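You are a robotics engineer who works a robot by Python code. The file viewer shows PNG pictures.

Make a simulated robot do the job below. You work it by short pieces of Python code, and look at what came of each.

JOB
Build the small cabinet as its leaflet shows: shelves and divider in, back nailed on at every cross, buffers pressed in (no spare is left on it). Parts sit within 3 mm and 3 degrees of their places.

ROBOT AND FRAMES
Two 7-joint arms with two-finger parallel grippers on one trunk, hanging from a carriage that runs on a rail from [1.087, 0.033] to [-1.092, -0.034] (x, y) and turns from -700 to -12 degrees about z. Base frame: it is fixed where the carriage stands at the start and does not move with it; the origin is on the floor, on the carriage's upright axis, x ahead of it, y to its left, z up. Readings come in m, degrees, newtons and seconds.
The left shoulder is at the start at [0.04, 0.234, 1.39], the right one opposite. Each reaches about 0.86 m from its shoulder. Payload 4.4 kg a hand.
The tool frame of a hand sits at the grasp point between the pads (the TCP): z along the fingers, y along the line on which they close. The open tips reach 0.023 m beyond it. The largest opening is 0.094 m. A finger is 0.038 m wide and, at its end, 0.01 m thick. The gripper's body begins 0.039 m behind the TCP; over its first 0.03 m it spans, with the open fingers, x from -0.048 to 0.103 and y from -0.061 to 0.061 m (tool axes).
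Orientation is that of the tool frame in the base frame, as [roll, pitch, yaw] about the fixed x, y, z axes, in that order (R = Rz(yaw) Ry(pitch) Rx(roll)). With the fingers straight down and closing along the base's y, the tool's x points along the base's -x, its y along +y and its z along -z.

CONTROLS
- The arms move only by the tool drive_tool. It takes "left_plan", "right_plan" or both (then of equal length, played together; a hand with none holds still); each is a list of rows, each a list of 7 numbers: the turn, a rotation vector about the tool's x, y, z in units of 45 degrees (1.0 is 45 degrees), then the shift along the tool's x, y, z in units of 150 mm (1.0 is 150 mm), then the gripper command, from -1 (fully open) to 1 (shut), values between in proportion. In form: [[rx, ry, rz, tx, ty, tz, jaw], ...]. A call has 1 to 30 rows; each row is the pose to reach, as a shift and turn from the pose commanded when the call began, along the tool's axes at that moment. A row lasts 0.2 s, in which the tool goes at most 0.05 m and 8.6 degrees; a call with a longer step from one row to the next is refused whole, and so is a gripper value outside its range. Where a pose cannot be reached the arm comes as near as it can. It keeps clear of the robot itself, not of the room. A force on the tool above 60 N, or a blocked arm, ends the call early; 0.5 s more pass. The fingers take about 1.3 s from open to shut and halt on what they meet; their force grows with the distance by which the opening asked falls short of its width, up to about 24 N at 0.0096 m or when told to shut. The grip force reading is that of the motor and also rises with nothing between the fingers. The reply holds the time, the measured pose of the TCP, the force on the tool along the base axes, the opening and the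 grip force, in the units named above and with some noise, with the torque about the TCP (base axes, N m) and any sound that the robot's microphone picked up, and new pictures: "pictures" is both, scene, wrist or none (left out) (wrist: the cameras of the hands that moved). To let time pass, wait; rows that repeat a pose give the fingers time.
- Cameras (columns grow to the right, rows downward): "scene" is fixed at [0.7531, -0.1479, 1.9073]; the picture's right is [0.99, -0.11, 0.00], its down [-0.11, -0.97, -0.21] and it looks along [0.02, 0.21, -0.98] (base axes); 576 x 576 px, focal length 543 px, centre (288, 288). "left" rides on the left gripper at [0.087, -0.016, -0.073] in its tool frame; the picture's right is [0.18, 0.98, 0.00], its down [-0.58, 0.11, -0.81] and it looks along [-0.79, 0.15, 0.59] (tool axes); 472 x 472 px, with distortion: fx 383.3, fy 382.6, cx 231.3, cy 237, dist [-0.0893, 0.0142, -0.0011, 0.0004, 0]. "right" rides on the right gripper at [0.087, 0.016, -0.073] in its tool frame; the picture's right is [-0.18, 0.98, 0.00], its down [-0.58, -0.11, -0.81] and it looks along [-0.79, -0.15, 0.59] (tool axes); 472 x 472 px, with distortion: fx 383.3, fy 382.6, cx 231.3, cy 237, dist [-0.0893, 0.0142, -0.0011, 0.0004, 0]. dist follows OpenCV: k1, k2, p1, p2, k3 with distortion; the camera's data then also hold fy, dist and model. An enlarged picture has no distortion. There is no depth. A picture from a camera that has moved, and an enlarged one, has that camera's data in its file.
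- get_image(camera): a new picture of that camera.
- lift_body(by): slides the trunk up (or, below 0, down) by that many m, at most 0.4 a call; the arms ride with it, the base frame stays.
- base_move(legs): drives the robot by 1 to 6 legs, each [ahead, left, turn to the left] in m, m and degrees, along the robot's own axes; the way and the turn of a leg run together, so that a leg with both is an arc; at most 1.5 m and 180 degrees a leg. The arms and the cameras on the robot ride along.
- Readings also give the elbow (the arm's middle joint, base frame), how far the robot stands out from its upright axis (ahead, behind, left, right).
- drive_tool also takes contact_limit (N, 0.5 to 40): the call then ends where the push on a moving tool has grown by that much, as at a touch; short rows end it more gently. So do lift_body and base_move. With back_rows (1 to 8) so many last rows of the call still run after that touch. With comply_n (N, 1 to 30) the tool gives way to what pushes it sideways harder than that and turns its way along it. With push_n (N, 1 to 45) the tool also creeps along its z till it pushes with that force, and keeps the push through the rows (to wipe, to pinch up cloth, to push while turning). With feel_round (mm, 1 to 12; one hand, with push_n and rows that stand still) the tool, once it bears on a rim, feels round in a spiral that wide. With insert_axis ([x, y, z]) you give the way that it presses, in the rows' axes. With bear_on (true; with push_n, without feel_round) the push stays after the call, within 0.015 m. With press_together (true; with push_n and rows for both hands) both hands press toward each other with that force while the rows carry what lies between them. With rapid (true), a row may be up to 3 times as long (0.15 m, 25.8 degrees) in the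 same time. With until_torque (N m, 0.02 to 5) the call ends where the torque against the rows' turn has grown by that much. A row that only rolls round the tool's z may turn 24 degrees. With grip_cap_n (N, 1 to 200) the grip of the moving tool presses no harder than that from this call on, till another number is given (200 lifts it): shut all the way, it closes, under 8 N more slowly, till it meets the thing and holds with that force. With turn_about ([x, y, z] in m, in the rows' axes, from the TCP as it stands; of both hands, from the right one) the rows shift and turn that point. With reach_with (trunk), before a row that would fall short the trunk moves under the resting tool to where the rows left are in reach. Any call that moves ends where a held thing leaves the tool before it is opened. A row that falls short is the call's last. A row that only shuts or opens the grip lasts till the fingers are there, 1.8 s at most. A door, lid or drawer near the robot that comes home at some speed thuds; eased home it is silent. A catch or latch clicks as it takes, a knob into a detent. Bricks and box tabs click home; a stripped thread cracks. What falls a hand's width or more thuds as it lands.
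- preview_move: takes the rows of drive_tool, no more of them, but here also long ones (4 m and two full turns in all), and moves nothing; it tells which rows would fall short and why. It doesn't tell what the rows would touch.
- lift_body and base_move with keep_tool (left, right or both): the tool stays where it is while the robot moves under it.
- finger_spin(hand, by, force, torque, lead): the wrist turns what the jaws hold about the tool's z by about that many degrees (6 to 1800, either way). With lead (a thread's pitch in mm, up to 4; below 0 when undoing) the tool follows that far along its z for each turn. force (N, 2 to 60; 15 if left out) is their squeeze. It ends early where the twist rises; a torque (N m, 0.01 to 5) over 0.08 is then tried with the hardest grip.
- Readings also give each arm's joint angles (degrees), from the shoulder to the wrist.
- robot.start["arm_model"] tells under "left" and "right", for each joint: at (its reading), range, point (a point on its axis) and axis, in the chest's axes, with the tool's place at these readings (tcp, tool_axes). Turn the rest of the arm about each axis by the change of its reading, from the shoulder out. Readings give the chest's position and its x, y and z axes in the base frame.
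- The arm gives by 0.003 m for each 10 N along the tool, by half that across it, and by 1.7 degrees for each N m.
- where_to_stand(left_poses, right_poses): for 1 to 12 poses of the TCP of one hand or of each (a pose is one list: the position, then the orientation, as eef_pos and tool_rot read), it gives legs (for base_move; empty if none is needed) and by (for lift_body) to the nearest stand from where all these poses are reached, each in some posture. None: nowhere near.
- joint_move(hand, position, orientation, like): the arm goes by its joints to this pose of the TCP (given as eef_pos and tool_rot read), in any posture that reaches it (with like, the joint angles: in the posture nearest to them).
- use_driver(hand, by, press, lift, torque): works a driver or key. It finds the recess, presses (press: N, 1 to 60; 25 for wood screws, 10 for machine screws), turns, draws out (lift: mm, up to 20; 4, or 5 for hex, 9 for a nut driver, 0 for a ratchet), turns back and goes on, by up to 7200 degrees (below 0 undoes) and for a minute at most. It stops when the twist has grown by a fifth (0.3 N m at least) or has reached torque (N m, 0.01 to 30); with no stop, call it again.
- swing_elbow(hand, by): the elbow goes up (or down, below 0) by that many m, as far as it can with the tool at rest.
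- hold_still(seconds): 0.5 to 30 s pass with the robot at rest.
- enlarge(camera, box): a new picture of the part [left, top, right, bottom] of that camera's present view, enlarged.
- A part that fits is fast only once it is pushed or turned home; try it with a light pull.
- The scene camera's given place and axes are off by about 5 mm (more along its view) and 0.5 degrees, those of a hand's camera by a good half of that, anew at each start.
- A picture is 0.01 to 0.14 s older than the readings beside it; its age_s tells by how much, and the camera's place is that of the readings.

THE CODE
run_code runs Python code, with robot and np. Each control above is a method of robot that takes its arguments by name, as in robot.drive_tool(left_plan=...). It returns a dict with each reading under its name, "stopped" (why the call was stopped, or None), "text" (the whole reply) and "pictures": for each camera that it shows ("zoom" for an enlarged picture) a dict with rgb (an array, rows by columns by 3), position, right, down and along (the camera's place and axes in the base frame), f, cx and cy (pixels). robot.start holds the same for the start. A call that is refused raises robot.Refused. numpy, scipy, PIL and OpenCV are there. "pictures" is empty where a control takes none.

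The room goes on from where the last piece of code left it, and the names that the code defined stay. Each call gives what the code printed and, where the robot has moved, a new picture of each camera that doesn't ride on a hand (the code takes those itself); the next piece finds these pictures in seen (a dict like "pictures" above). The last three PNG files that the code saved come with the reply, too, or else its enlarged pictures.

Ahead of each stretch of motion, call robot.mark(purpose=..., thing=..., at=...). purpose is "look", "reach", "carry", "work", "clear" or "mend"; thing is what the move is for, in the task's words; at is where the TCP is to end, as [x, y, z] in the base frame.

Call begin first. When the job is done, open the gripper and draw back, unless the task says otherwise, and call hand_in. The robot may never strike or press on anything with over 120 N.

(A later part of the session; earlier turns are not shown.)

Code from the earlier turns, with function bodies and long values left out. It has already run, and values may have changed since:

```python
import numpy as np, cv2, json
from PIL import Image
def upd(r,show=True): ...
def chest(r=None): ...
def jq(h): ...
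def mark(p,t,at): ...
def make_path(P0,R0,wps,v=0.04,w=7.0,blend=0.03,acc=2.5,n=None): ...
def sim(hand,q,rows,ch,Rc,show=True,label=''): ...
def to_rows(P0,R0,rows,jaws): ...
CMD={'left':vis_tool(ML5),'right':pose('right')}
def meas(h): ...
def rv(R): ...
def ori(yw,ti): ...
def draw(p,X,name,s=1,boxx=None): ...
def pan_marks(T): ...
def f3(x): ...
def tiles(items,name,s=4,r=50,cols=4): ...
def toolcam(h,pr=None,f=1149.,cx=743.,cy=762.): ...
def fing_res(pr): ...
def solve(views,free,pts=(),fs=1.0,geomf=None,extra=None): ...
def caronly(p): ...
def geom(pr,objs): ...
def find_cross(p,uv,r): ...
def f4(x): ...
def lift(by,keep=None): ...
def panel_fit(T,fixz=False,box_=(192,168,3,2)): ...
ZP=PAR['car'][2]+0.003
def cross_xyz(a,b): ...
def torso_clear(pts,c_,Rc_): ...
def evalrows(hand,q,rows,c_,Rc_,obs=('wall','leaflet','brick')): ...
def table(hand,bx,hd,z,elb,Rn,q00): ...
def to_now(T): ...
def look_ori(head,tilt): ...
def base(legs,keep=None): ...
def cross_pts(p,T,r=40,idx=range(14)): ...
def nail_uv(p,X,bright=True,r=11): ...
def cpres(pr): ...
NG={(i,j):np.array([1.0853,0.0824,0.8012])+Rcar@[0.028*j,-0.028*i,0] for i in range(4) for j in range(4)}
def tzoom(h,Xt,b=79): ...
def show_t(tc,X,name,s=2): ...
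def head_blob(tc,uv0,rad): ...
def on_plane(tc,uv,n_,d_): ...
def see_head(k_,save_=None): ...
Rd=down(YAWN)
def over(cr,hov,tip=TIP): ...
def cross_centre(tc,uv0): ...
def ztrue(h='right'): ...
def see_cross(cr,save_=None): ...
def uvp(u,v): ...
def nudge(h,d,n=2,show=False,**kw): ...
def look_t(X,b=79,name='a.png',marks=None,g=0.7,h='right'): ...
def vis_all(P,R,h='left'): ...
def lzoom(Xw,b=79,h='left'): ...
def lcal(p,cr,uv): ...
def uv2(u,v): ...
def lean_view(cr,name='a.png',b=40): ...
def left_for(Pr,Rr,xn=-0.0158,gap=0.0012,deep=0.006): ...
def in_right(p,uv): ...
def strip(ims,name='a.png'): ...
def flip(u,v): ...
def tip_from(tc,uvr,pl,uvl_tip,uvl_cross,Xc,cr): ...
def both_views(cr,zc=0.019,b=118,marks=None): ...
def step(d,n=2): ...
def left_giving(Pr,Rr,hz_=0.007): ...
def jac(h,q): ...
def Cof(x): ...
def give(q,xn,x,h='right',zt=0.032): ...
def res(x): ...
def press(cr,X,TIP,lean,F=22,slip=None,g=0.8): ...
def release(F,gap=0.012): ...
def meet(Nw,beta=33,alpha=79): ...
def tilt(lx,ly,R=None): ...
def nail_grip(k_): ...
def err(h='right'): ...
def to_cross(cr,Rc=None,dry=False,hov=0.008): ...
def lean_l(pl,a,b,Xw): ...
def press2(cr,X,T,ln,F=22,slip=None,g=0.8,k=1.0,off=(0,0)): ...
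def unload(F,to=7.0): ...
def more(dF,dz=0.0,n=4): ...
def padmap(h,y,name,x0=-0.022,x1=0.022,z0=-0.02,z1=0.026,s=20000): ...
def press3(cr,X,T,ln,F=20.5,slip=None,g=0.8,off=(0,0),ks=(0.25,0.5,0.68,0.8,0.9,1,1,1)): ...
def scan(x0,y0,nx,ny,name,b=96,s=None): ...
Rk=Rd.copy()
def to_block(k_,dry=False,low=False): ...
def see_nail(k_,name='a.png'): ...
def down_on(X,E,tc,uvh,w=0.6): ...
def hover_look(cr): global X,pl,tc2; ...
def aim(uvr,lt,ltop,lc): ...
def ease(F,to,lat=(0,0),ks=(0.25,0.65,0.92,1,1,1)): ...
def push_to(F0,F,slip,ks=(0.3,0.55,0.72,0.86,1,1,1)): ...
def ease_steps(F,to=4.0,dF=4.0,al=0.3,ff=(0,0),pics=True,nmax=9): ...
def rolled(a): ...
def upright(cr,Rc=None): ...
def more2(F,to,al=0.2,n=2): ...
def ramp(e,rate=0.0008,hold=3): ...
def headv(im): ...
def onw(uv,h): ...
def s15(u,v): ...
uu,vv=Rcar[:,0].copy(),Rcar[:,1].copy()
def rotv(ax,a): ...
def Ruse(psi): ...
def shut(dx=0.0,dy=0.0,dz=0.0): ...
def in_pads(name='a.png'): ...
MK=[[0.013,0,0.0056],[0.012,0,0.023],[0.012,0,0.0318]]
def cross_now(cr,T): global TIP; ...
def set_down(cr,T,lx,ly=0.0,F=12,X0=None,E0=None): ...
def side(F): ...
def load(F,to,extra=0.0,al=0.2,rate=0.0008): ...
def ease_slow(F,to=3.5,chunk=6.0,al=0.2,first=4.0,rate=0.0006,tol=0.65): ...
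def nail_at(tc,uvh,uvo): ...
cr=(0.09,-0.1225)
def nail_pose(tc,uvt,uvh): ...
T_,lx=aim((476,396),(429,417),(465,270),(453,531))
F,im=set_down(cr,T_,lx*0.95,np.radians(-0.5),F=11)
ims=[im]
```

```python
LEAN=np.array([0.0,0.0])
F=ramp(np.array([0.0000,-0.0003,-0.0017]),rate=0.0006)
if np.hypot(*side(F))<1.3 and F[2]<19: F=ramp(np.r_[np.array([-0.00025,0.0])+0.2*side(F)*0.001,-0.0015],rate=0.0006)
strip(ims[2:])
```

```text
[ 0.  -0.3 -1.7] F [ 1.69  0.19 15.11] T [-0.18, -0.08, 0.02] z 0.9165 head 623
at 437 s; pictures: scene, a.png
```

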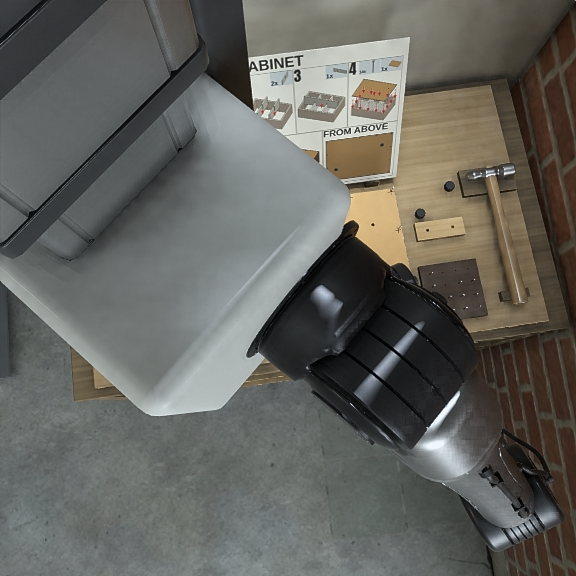

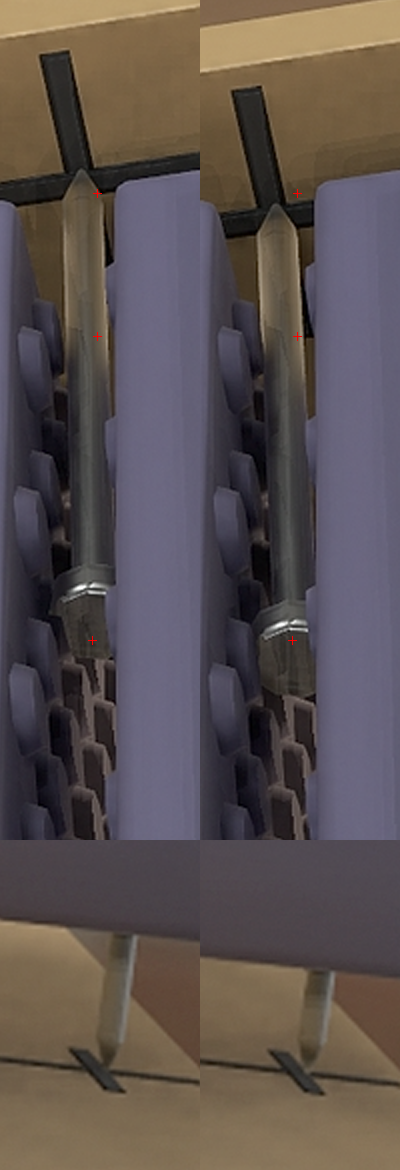

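```python
F=ramp(np.array([0.0007,0.0,-0.0010]),rate=0.0005); strip(ims[3:])
```

```text
[ 0.7  0.  -1. ] F [ 0.39 -0.76 17.  ] T [-0.21, -0.06, 0.01] z 0.9164 head 623
at 438 s; pictures: scene, a.png
```

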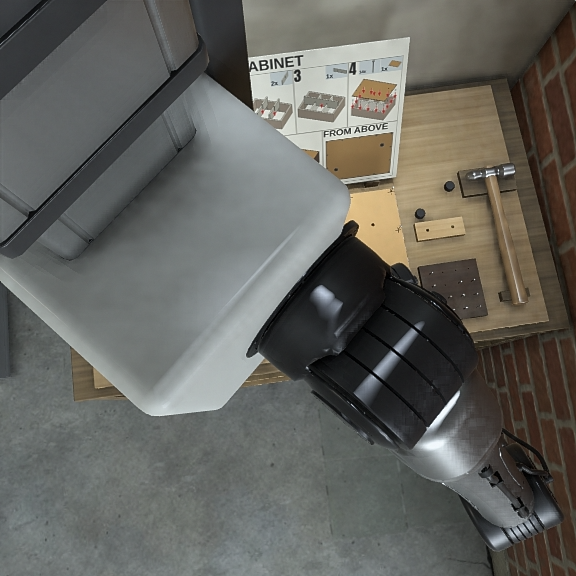

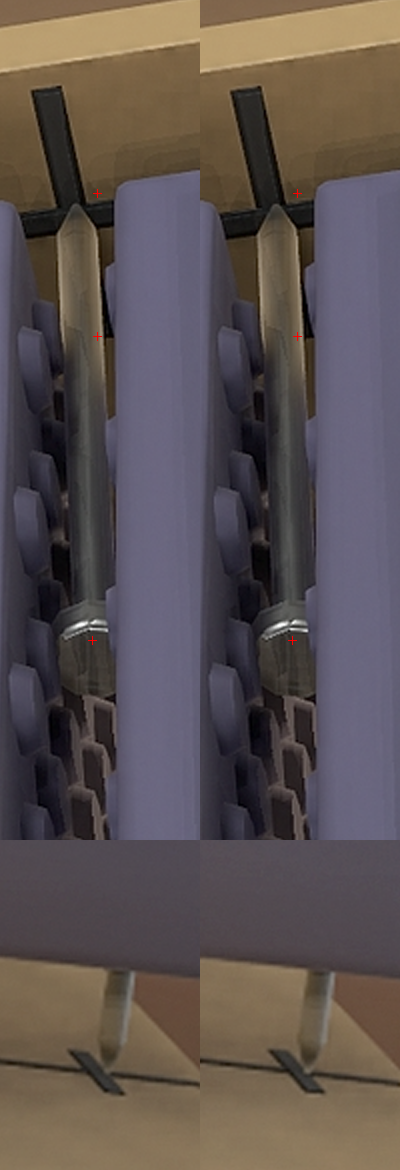

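```python
def steps(F,n,dz=0.0013,ff=(-0.12,-0.12),al=0.25,fmax=30,rate=0.0006):
    h0=headv(ims[-1])
    for i in range(n):
        F=ramp(np.r_[np.array(ff)*dz+al*side(F)*0.001,-dz],rate=rate)
        if headv(ims[-1])>h0+14 or np.hypot(*side(F))>1.8 or F[2]>fmax: break
    return F
F=steps(F,3); strip(ims[4:])
```

```text
[-0.06 -0.35 -1.3 ] F [ 0.55  0.31 15.73] T [-0.2, -0.01, 0.0] z 0.9132 head 666
at 440 s; pictures: scene, a.png
```

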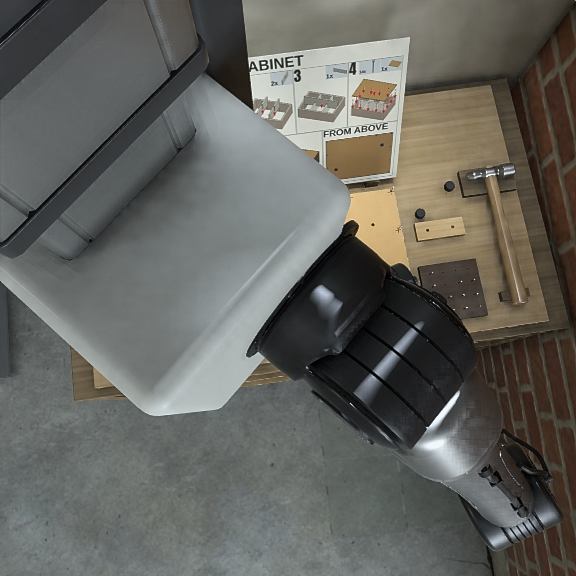

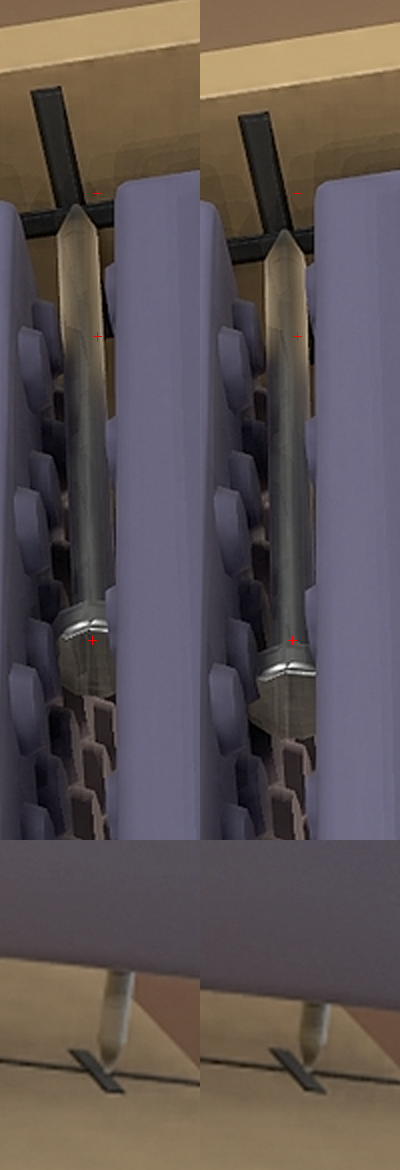

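```python
HOLE11=np.array([1.1118,0.0688,0.8101])+Rk@[0.0139,0.0,0.0252]; print(HOLE11,NG[(1,1)],Rk.round(3))
Pm=np.mean([x[0] for x in meas('right')],0); P,R=CMD['right']
Tn=np.array([0.0128,-0.0003,0.0287]); Pe=HOLE11-Rk@Tn
mark('mend','nail',Pe)
wps=[(np.r_[Pm[:2],0.957],R),(np.array([max(Pe[0]-0.015,1.09),Pe[1],0.950]),Rk),(Pe+[0,0,0.04],Rk),(Pe+[0,0,0.009],Rk)]
rows=[(P+[0.0005,0.0005,0.004],R,0),(Pm+[0,0,0.004],R,0)]+make_path(Pm+[0,0,0.004],R,wps,0.04,7,0.018)+[(Pe+[0,0,0.006],Rk,0),(Pe+[0,0,0.005],Rk,0)]
sim('right',jq('right'),rows,*chest(),label='sim')
r=robot.drive_tool(right_plan=to_rows(P,R,rows,[1.0]*len(rows)),pictures='none'); upd(r,False); CMD['right']=rows[-1][:2]
E=err(); print('err',(E*1000).round(1),r['right_contact_force'],r['stopped'])
Xh=Rk.T@(HOLE11-CMD['right'][0])-E
tc=look_t([0.013,0,0.024],118,'a.png',marks=[Xh,Tn],g=0.55)
```

```text
[1.1122 0.0549 0.7849] [1.1142 0.0553 0.8012] [[ 0.032 -0.999 -0.   ]
 [-0.999 -0.032 -0.   ]
 [ 0.     0.    -1.   ]]
sim 16 rows q [ 18.  33. -59.  68.  40. -56. -14.] elb [ 1.036 -0.178  1.183] err 0.0 0.0 margin 26.0 j 4 {'carcass': (0.041, 'body')}
err [ 0.3  1.8 -0.4] [-0.3, -0.3, 0.0] None
at 443 s; pictures: scene, a.png
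```

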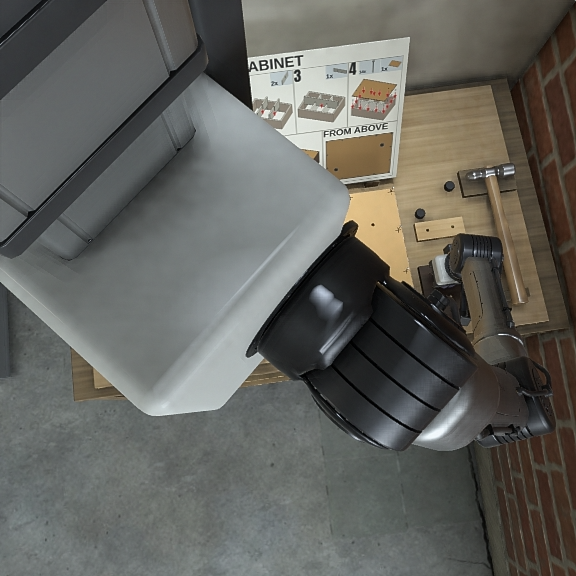

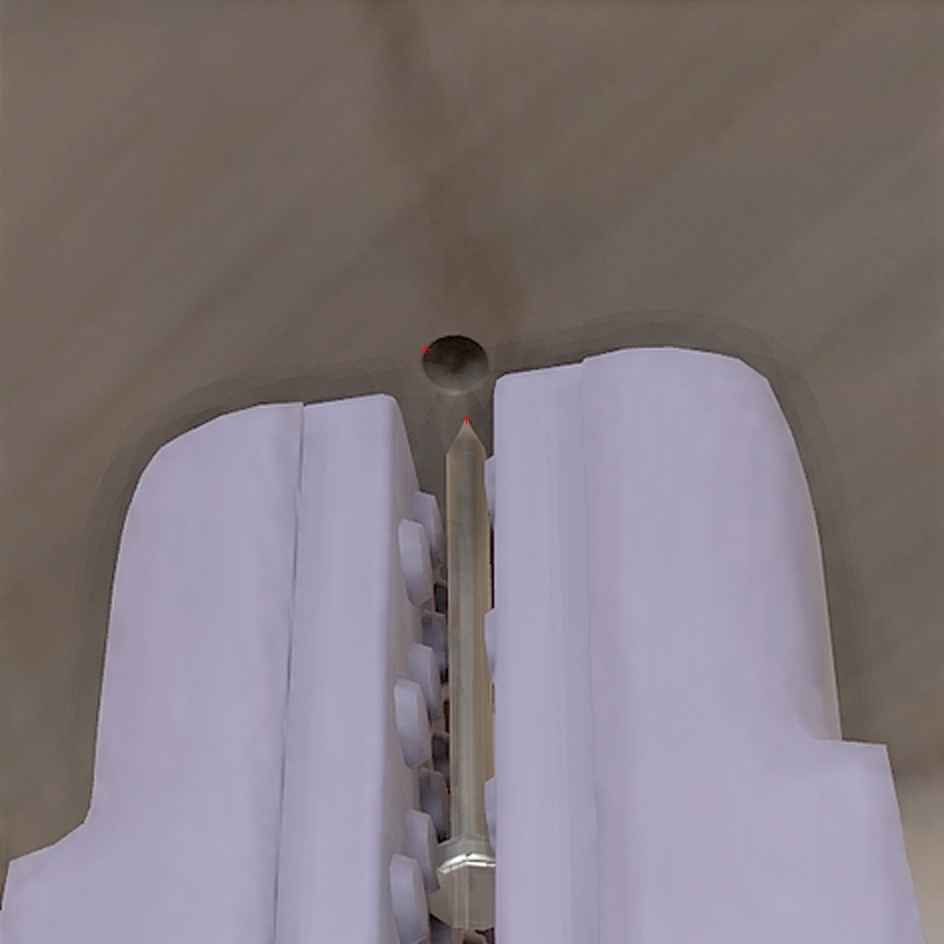

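```python
P,R=CMD['right']; d=np.array([-0.0005,0.0002,0.0042])
r=robot.drive_tool(right_plan=[[0,0,0,*(d*k_/0.15),1] for k_ in (0.6,1,1)],pictures='none'); upd(r,False); CMD['right']=(P+R@d,R)
E=err(); print('err',(E*1000).round(1),r['right_contact_force'],r['stopped'])
tc=look_t([0.013,0,0.024],79,'a.png',marks=[Tn],g=0.55)
```

```text
err [-0.   0.2 -0.5] [-0.2, -0.3, 0.0] None
at 444 s; pictures: scene, a.png
```

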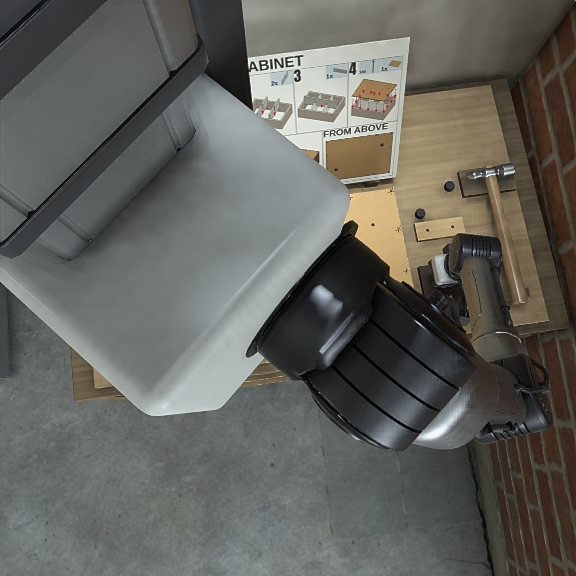

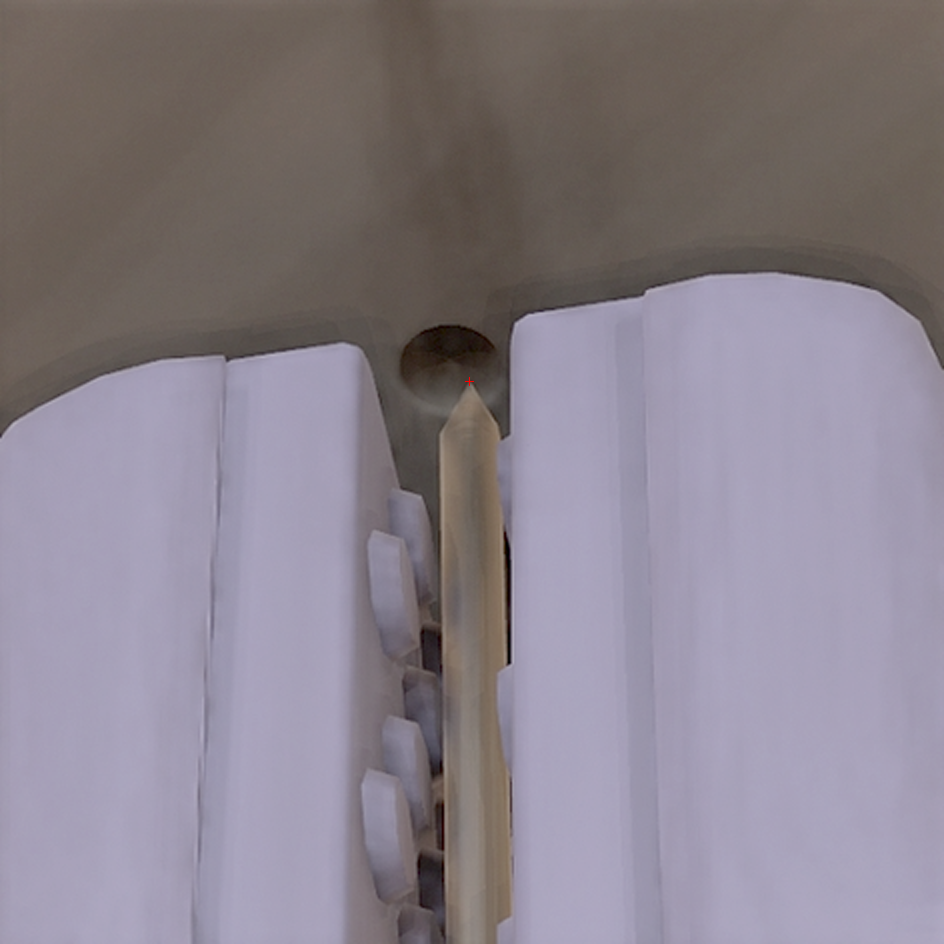

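```python
P,R=CMD['right']; d=np.array([-0.0004,-0.0008,0.0040])
r=robot.drive_tool(right_plan=[[0,0,0,*(d*k_/0.15),1] for k_ in ([1,1,0.3],[1,1,0.7],[1,1,1],[1,1,1],[1,1,1])],pictures='none'); upd(r,False); CMD['right']=(P+R@d,R)
E=err(); print('err',(E*1000).round(1),r['right_mean force'],r['stopped'])
tc=look_t([0.013,0,0.015],118,'a.png',marks=[Tn],g=0.55)
```

```text
err [ 0.5 -1.2 -2.4] [-0.7, -0.93, 5.77] None
at 445 s; pictures: scene, a.png
```

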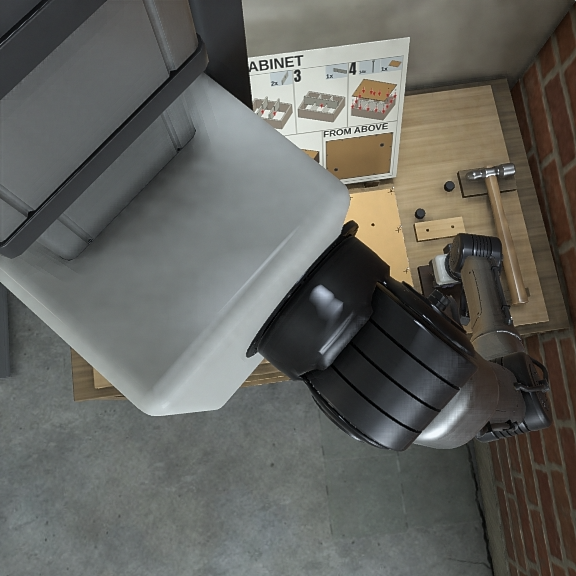

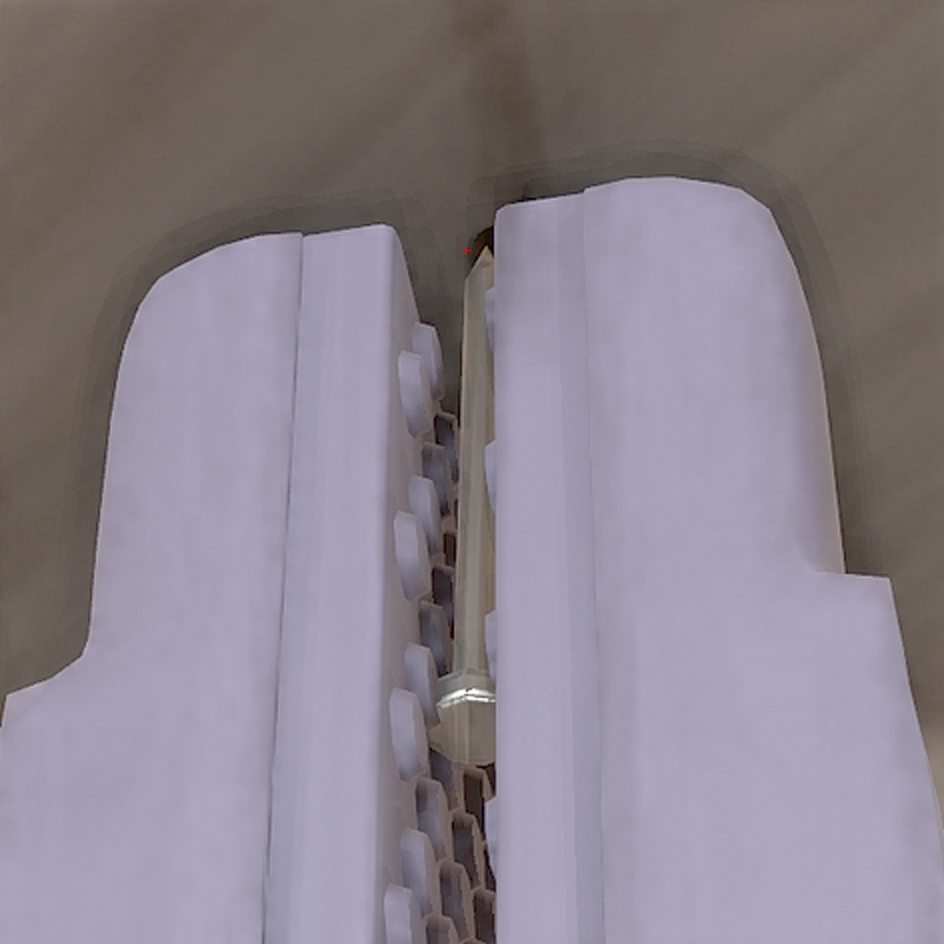

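```python
P,R=CMD['right']; d=np.array([0.0,0.0001,-0.0026])
r=robot.drive_tool(right_plan=[[0,0,0,*(d*k_/0.15),1] for k_ in (0.6,1,1,1)],pictures='none'); upd(r,False); CMD['right']=(P+R@d,R)
E=err(); print('err',(E*1000).round(1),r['right_mean force'],r['stopped'])
tc=look_t([0.013,0,0.024],79,'a.png',marks=[Tn],g=0.55)
```

```text
err [ 0.5 -0.8 -1.3] [0.67, -0.41, -0.07] None
at 446 s; pictures: scene, a.png
```

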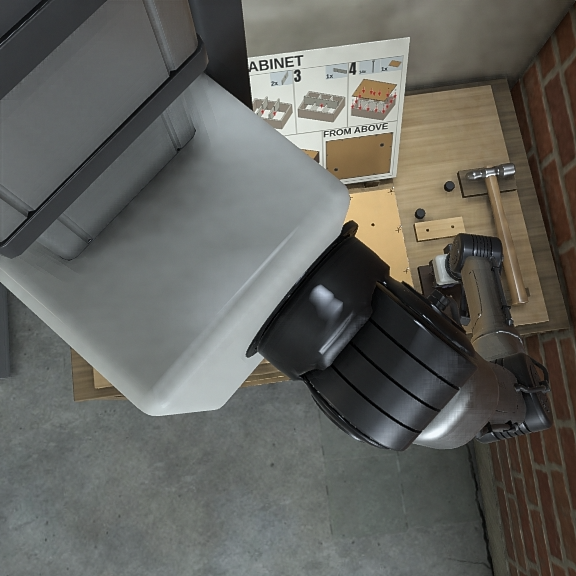

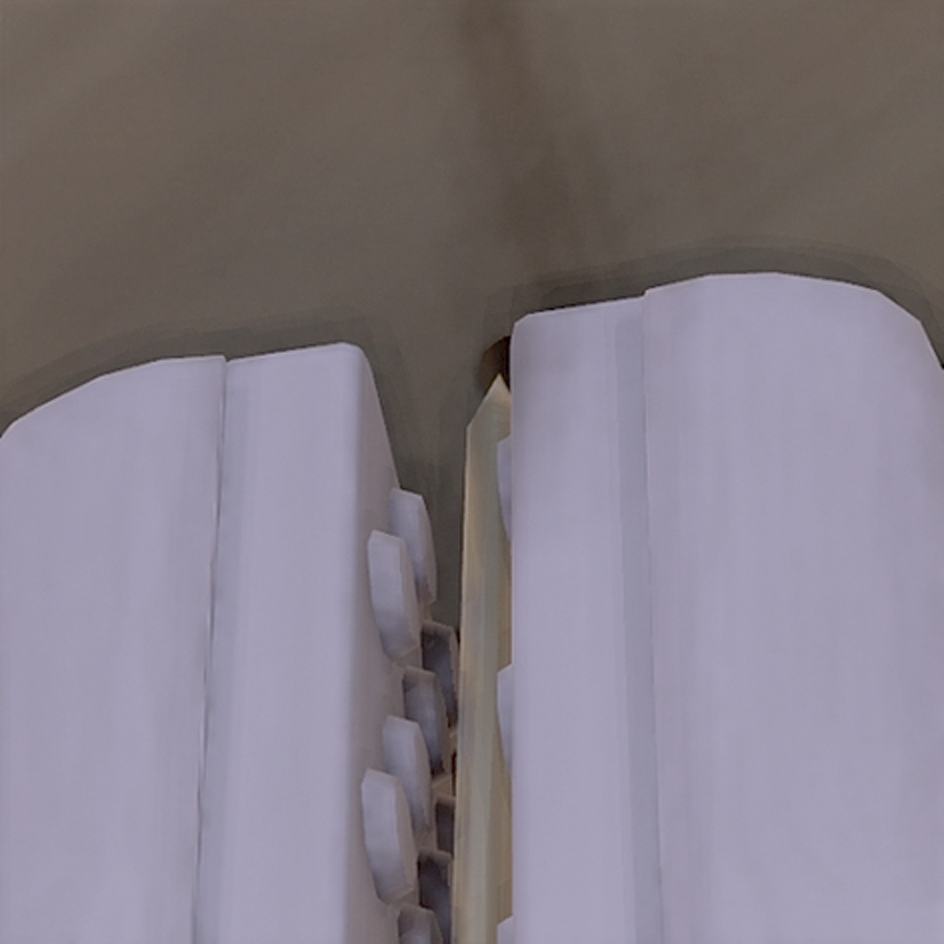

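```python
P,R=CMD['right']; d=np.array([0.0,0.0010,0.0012])
r=robot.drive_tool(right_plan=[[0,0,0,*(np.array(x)*0.001/0.15),1] for x in ([0,0.7,-0.4],[0,1.0,-0.4],[0,1.0,0.4],[0,1.0,1.2],[0,1.0,1.2],[0,1.0,1.2])],pictures='none'); upd(r,False); CMD['right']=(P+R@d,R)
E=err(); print('err',(E*1000).round(1),r['right_mean force'],r['stopped'])
tc=look_t([0.013,0,0.024],79,'a.png',marks=[Tn],g=0.55)
```

```text
err [-0.6  0.8 -1.1] [0.53, 0.01, 0.14] None
at 447 s; pictures: scene, a.png
```

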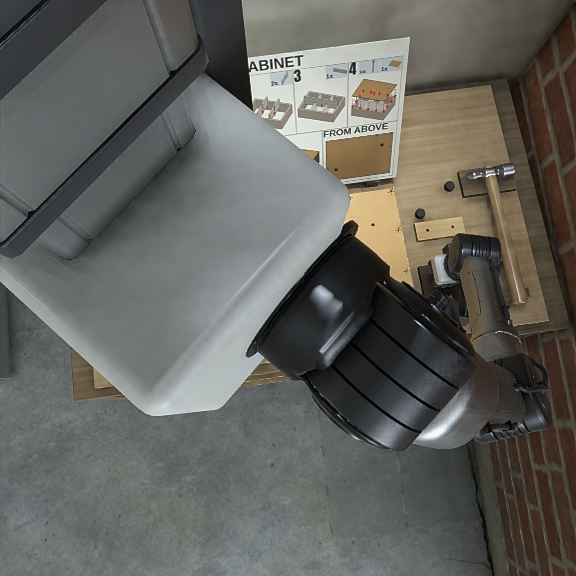

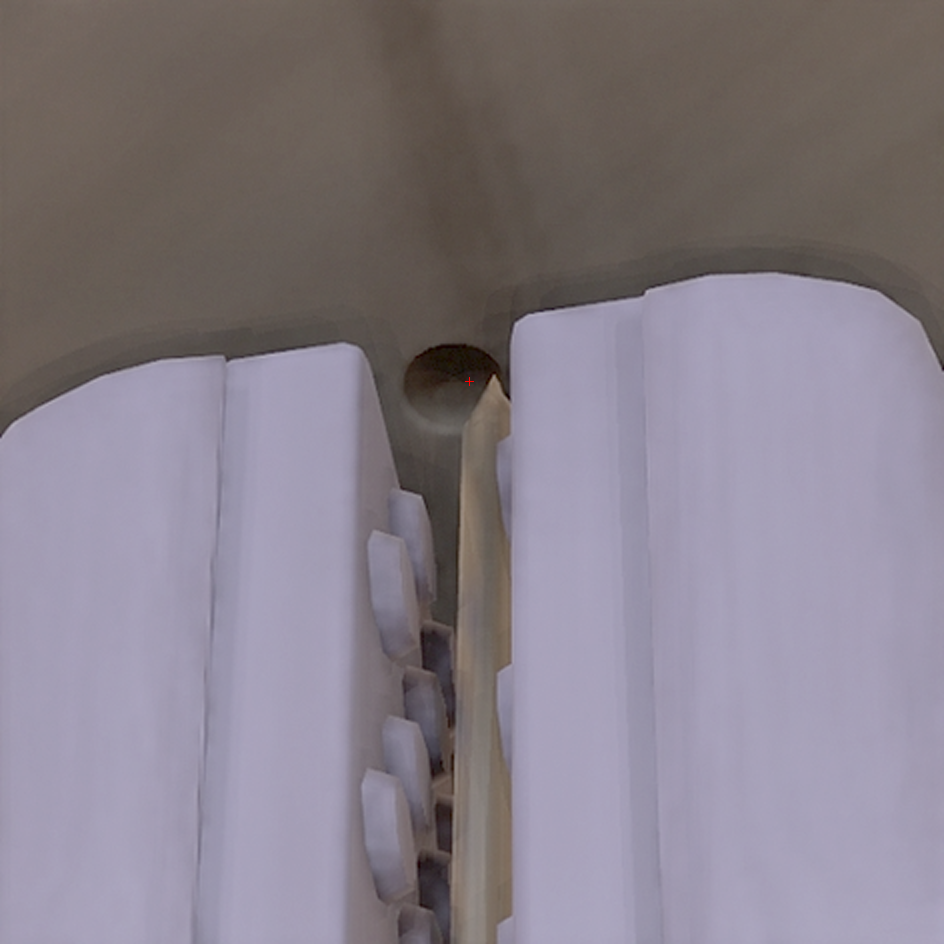

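```python
P,R=CMD['right']; d=np.array([0.0,-0.0007,0.0008])
r=robot.drive_tool(right_plan=[[0,0,0,*(np.array(x)*0.001/0.15),1] for x in ([0,-0.3,0.3],[0,-0.6,0.6],[0,-0.7,0.8],[0,-0.7,0.8],[0,-0.7,0.8])],pictures='none'); upd(r,False); CMD['right']=(P+R@d,R)
E=err(); print('err',(E*1000).round(1),r['right_mean force'],r['stopped'])
tc=look_t([0.013,0,0.024],79,'a.png',marks=[Tn],g=0.55)
```

```text
err [-0.5  0.  -1.8] [-1.3, -0.07, 3.31] None
at 448 s; pictures: scene, a.png
```

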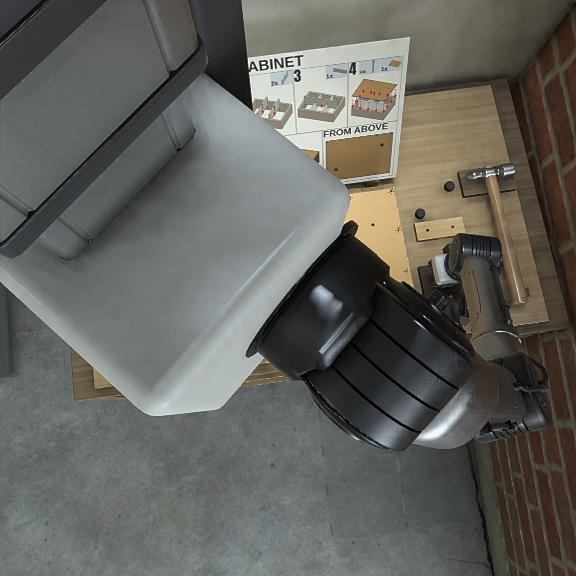

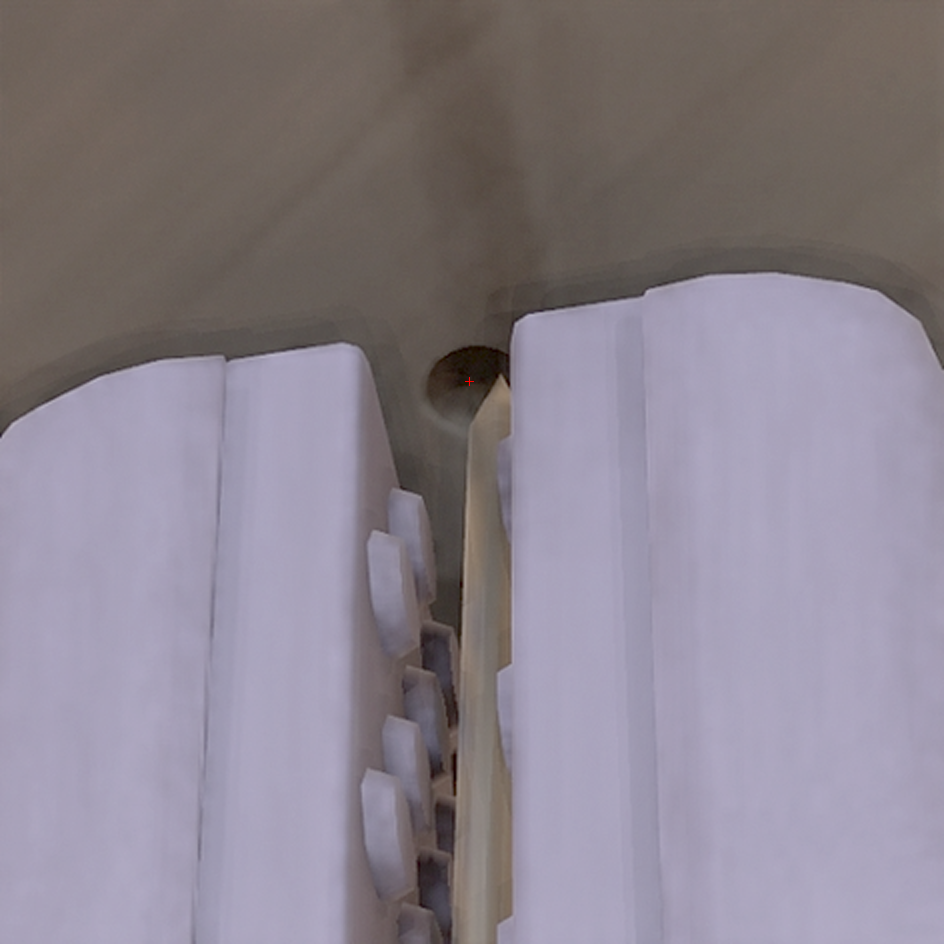

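```python
P,R=CMD['right']; d=np.array([-0.0005,-0.0003,-0.0004])
r=robot.drive_tool(right_plan=[[0,0,0,*(np.array(x)*0.001/0.15),1] for x in ([-0.3,-0.15,-0.4],[-0.5,-0.3,-0.4],[-0.5,-0.3,-0.4],[-0.5,-0.3,-0.4])],pictures='none'); upd(r,False); CMD['right']=(P+R@d,R)
E=err(); print('err',(E*1000).round(1),r['right_mean force'],r['stopped'])
tc=look_t([0.013,0,0.024],79,'a.png',marks=[Tn],g=0.55)
```

```text
err [ 0.2 -0.9 -1.7] [0.24, -0.06, -0.09] None
at 449 s; pictures: scene, a.png
```

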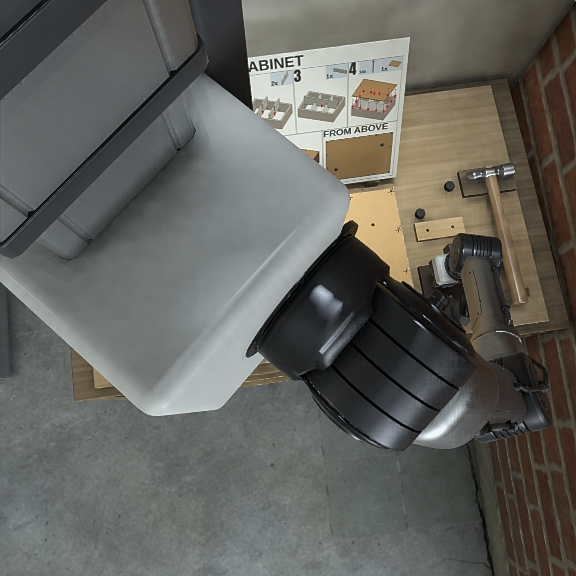

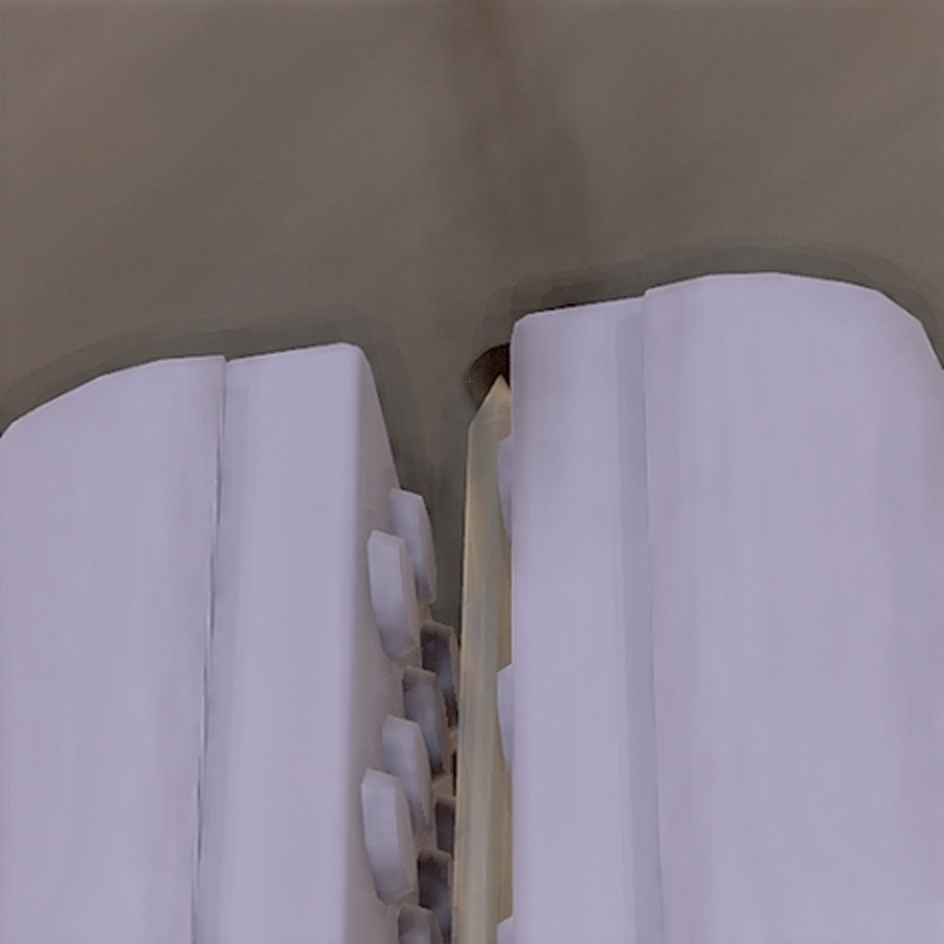

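```python
P,R=CMD['right']; d=np.array([-0.0006,0.0004,0.0016])
r=robot.drive_tool(right_plan=[[0,0,0,*(np.array(x)*0.001/0.15),1] for x in ([-0.4,0.2,0.2],[-0.6,0.3,0.8],[-0.6,0.4,1.6],[-0.6,0.4,1.6],[-0.6,0.4,1.6])],pictures='none'); upd(r,False); CMD['right']=(P+R@d,R)
E=err(); print('err',(E*1000).round(1),r['right_mean force'],r['stopped'])
tc=look_t([0.013,0,0.024],79,'a.png',marks=[Tn],g=0.55)
```

```text
err [ 0.5 -0.9 -3.3] [1.04, 0.02, 2.95] None
at 450 s; pictures: scene, a.png
```

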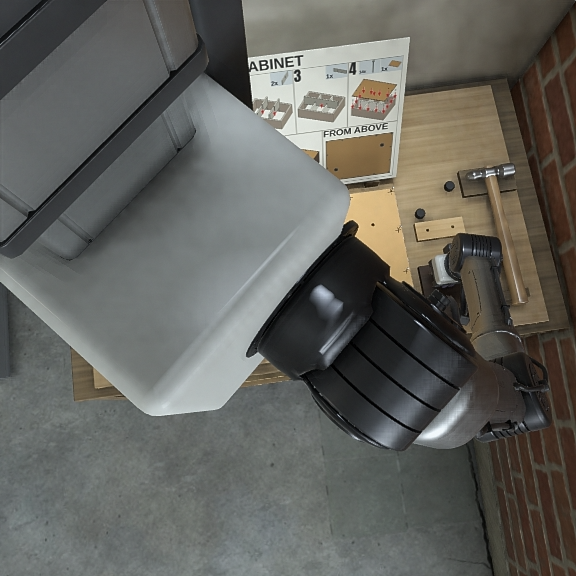

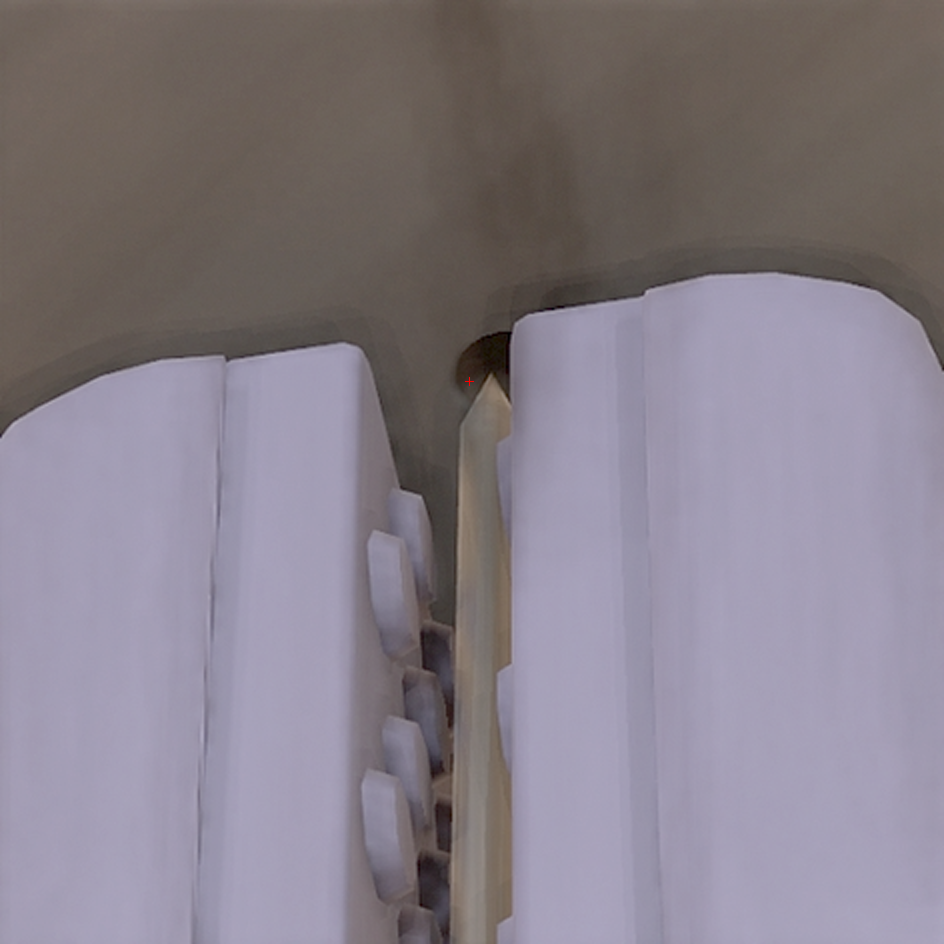

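```python
P,R=CMD['right']; d=np.array([0.0,0.0007,0.0006])
r=robot.drive_tool(right_plan=[[0,0,0,*(np.array(x)*0.001/0.15),1] for x in ([0,0.3,0],[0,0.6,0.2],[0,0.7,0.6],[0,0.7,0.6],[0,0.7,0.6])],pictures='none'); upd(r,False); CMD['right']=(P+R@d,R)
E=err(); print('err',(E*1000).round(1),r['right_mean force'],r['stopped'])
tc=look_t([0.013,0,0.024],79,'a.png',marks=[Tn],g=0.55)
```

```text
err [ 0.7 -1.5 -3.6] [-0.59, -1.09, 9.35] None
at 452 s; pictures: scene, a.png
```

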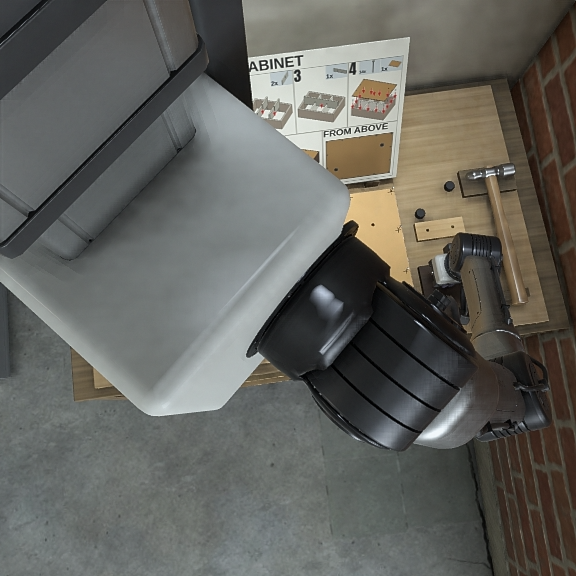

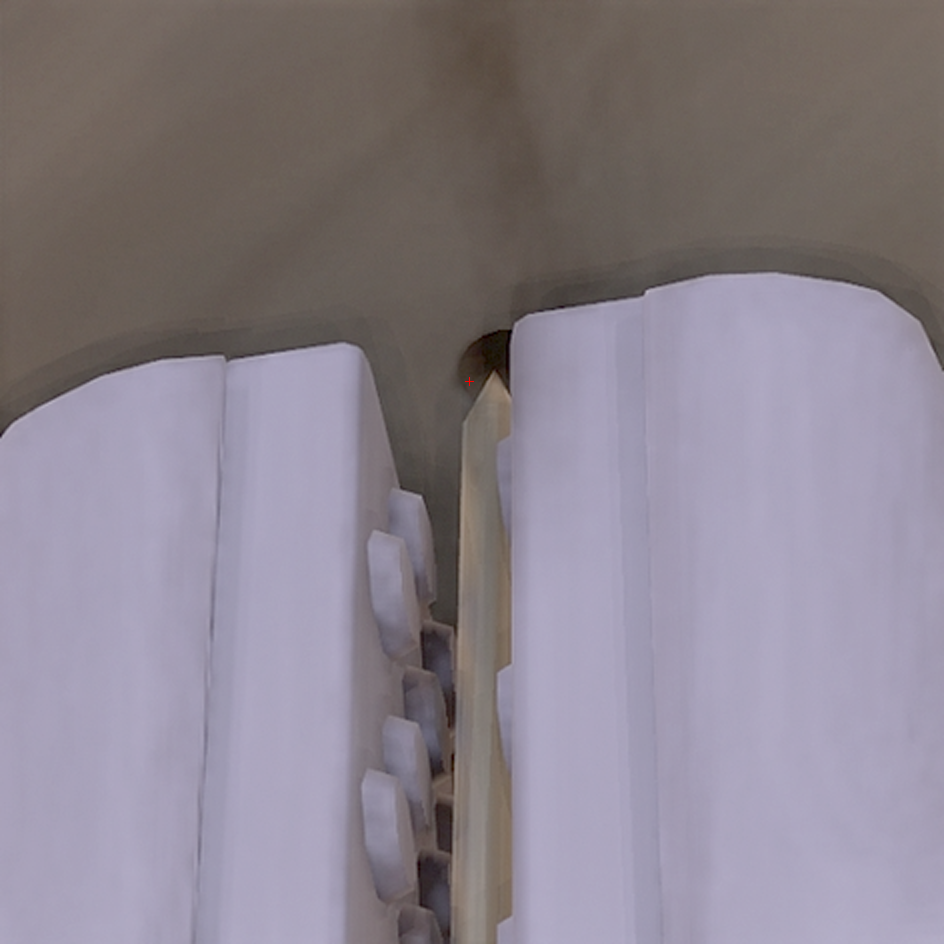

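```python
P,R=CMD['right']; d=np.array([-0.0034,0.0,0.0])
r=robot.drive_tool(right_plan=[[0,0,0,*(d*k_/0.15),1] for k_ in (0.3,0.6,0.85,1,1,1)],pictures='none'); upd(r,False); CMD['right']=(P+R@d,R)
E=err(); print('err',(E*1000).round(1),r['right_mean force'],r['stopped'])
tc=look_t([0.013,0,0.015],118,'a.png',marks=[Tn,Tn+[0.0036,0,-0.0003]],g=0.55)
```

```text
err [ 0.7 -0.9 -3.1] [-0.36, -0.23, 7.79] None
at 453 s; pictures: scene, a.png
```

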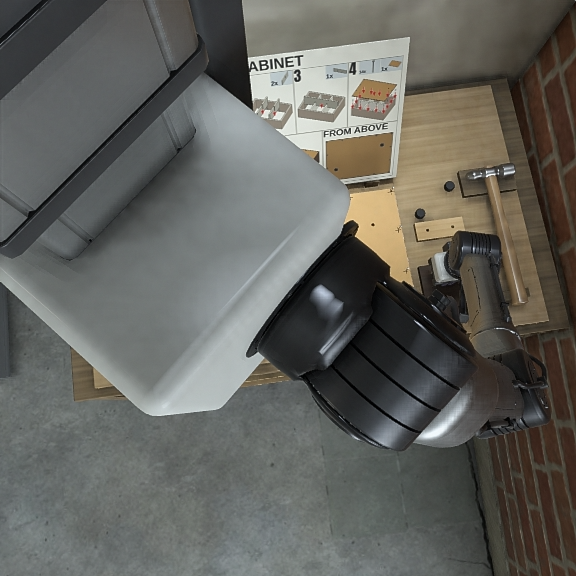

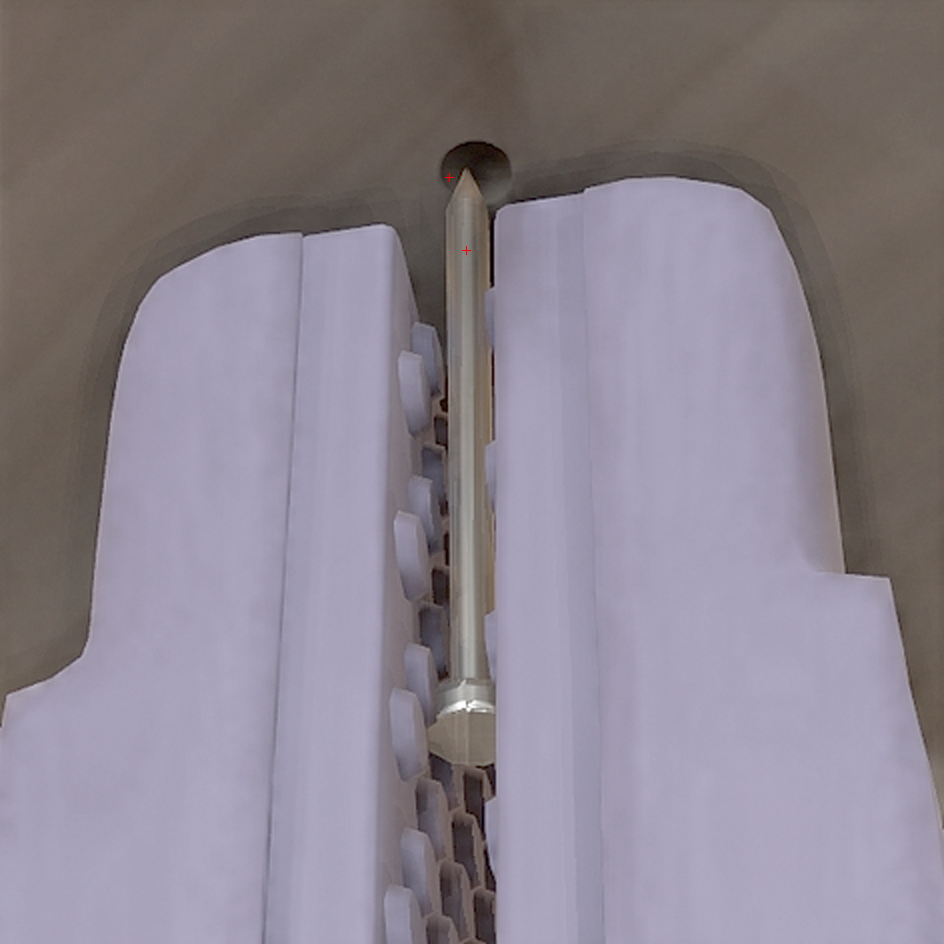

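```python
Pm=np.mean([x[0] for x in meas('right')],0); P,R=CMD['right']
R27=rotv(vv,22)@rotv(uu,9.5)@Rd
Tn=np.array([0.0178,-0.001,0.0345]); spot=cross_xyz(*cr)+vv*0.018
P27=spot-R27@Tn
print('corner clearance',min((P27+R27@[x,y,0.024])[2]-ZP for x in(-.019,.019) for y in (-.0125,.0125)))
mark('mend','nail',P27)
P0=Pm+[0,0,0.006]
rows=[(P+[0,0,0.004],R,0),(P0,R,0)]+make_path(P0,R,[(Pm+[0,0,0.035],R),(np.r_[Pm[:2]-[0.004,0],0.962],R),(np.r_[P27[:2]+[0.01,0],0.965],R27),(P27+[0,0,0.002],R27)],0.038,7,0.018)+[(P27,R27,0)]*2
sim('right',jq('right'),rows,*chest(),label='sim')
r=robot.drive_tool(right_plan=to_rows(P,R,rows,[1.0]*len(rows)),pictures='none'); upd(r,False); CMD['right']=rows[-1][:2]
print('err',(err()*1000).round(1),r['right_contact_force'],r['stopped'])
tc2=look_t([0.012,0,0.016],118,'a.png',marks=MK); p=lzoom(spot+[0,0,0.008],40); Image.fromarray(p['rgb'][::-1,::-1]).resize((944,944),Image.BICUBIC).save('b.png')
```

```text
corner clearance 0.005110335039103964
sim 16 rows q [  1.  47. -55. 106.  53. -59.  -6.] elb [ 1.018 -0.295  1.215] err 0.0 0.0 margin 32.0 j 4 {'carcass': (0.041, 'body')}
err [-1.1  1.  -0.7] [-0.1, 0.2, -0.5] None
at 456 s; pictures: scene, a.png, b.png
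```

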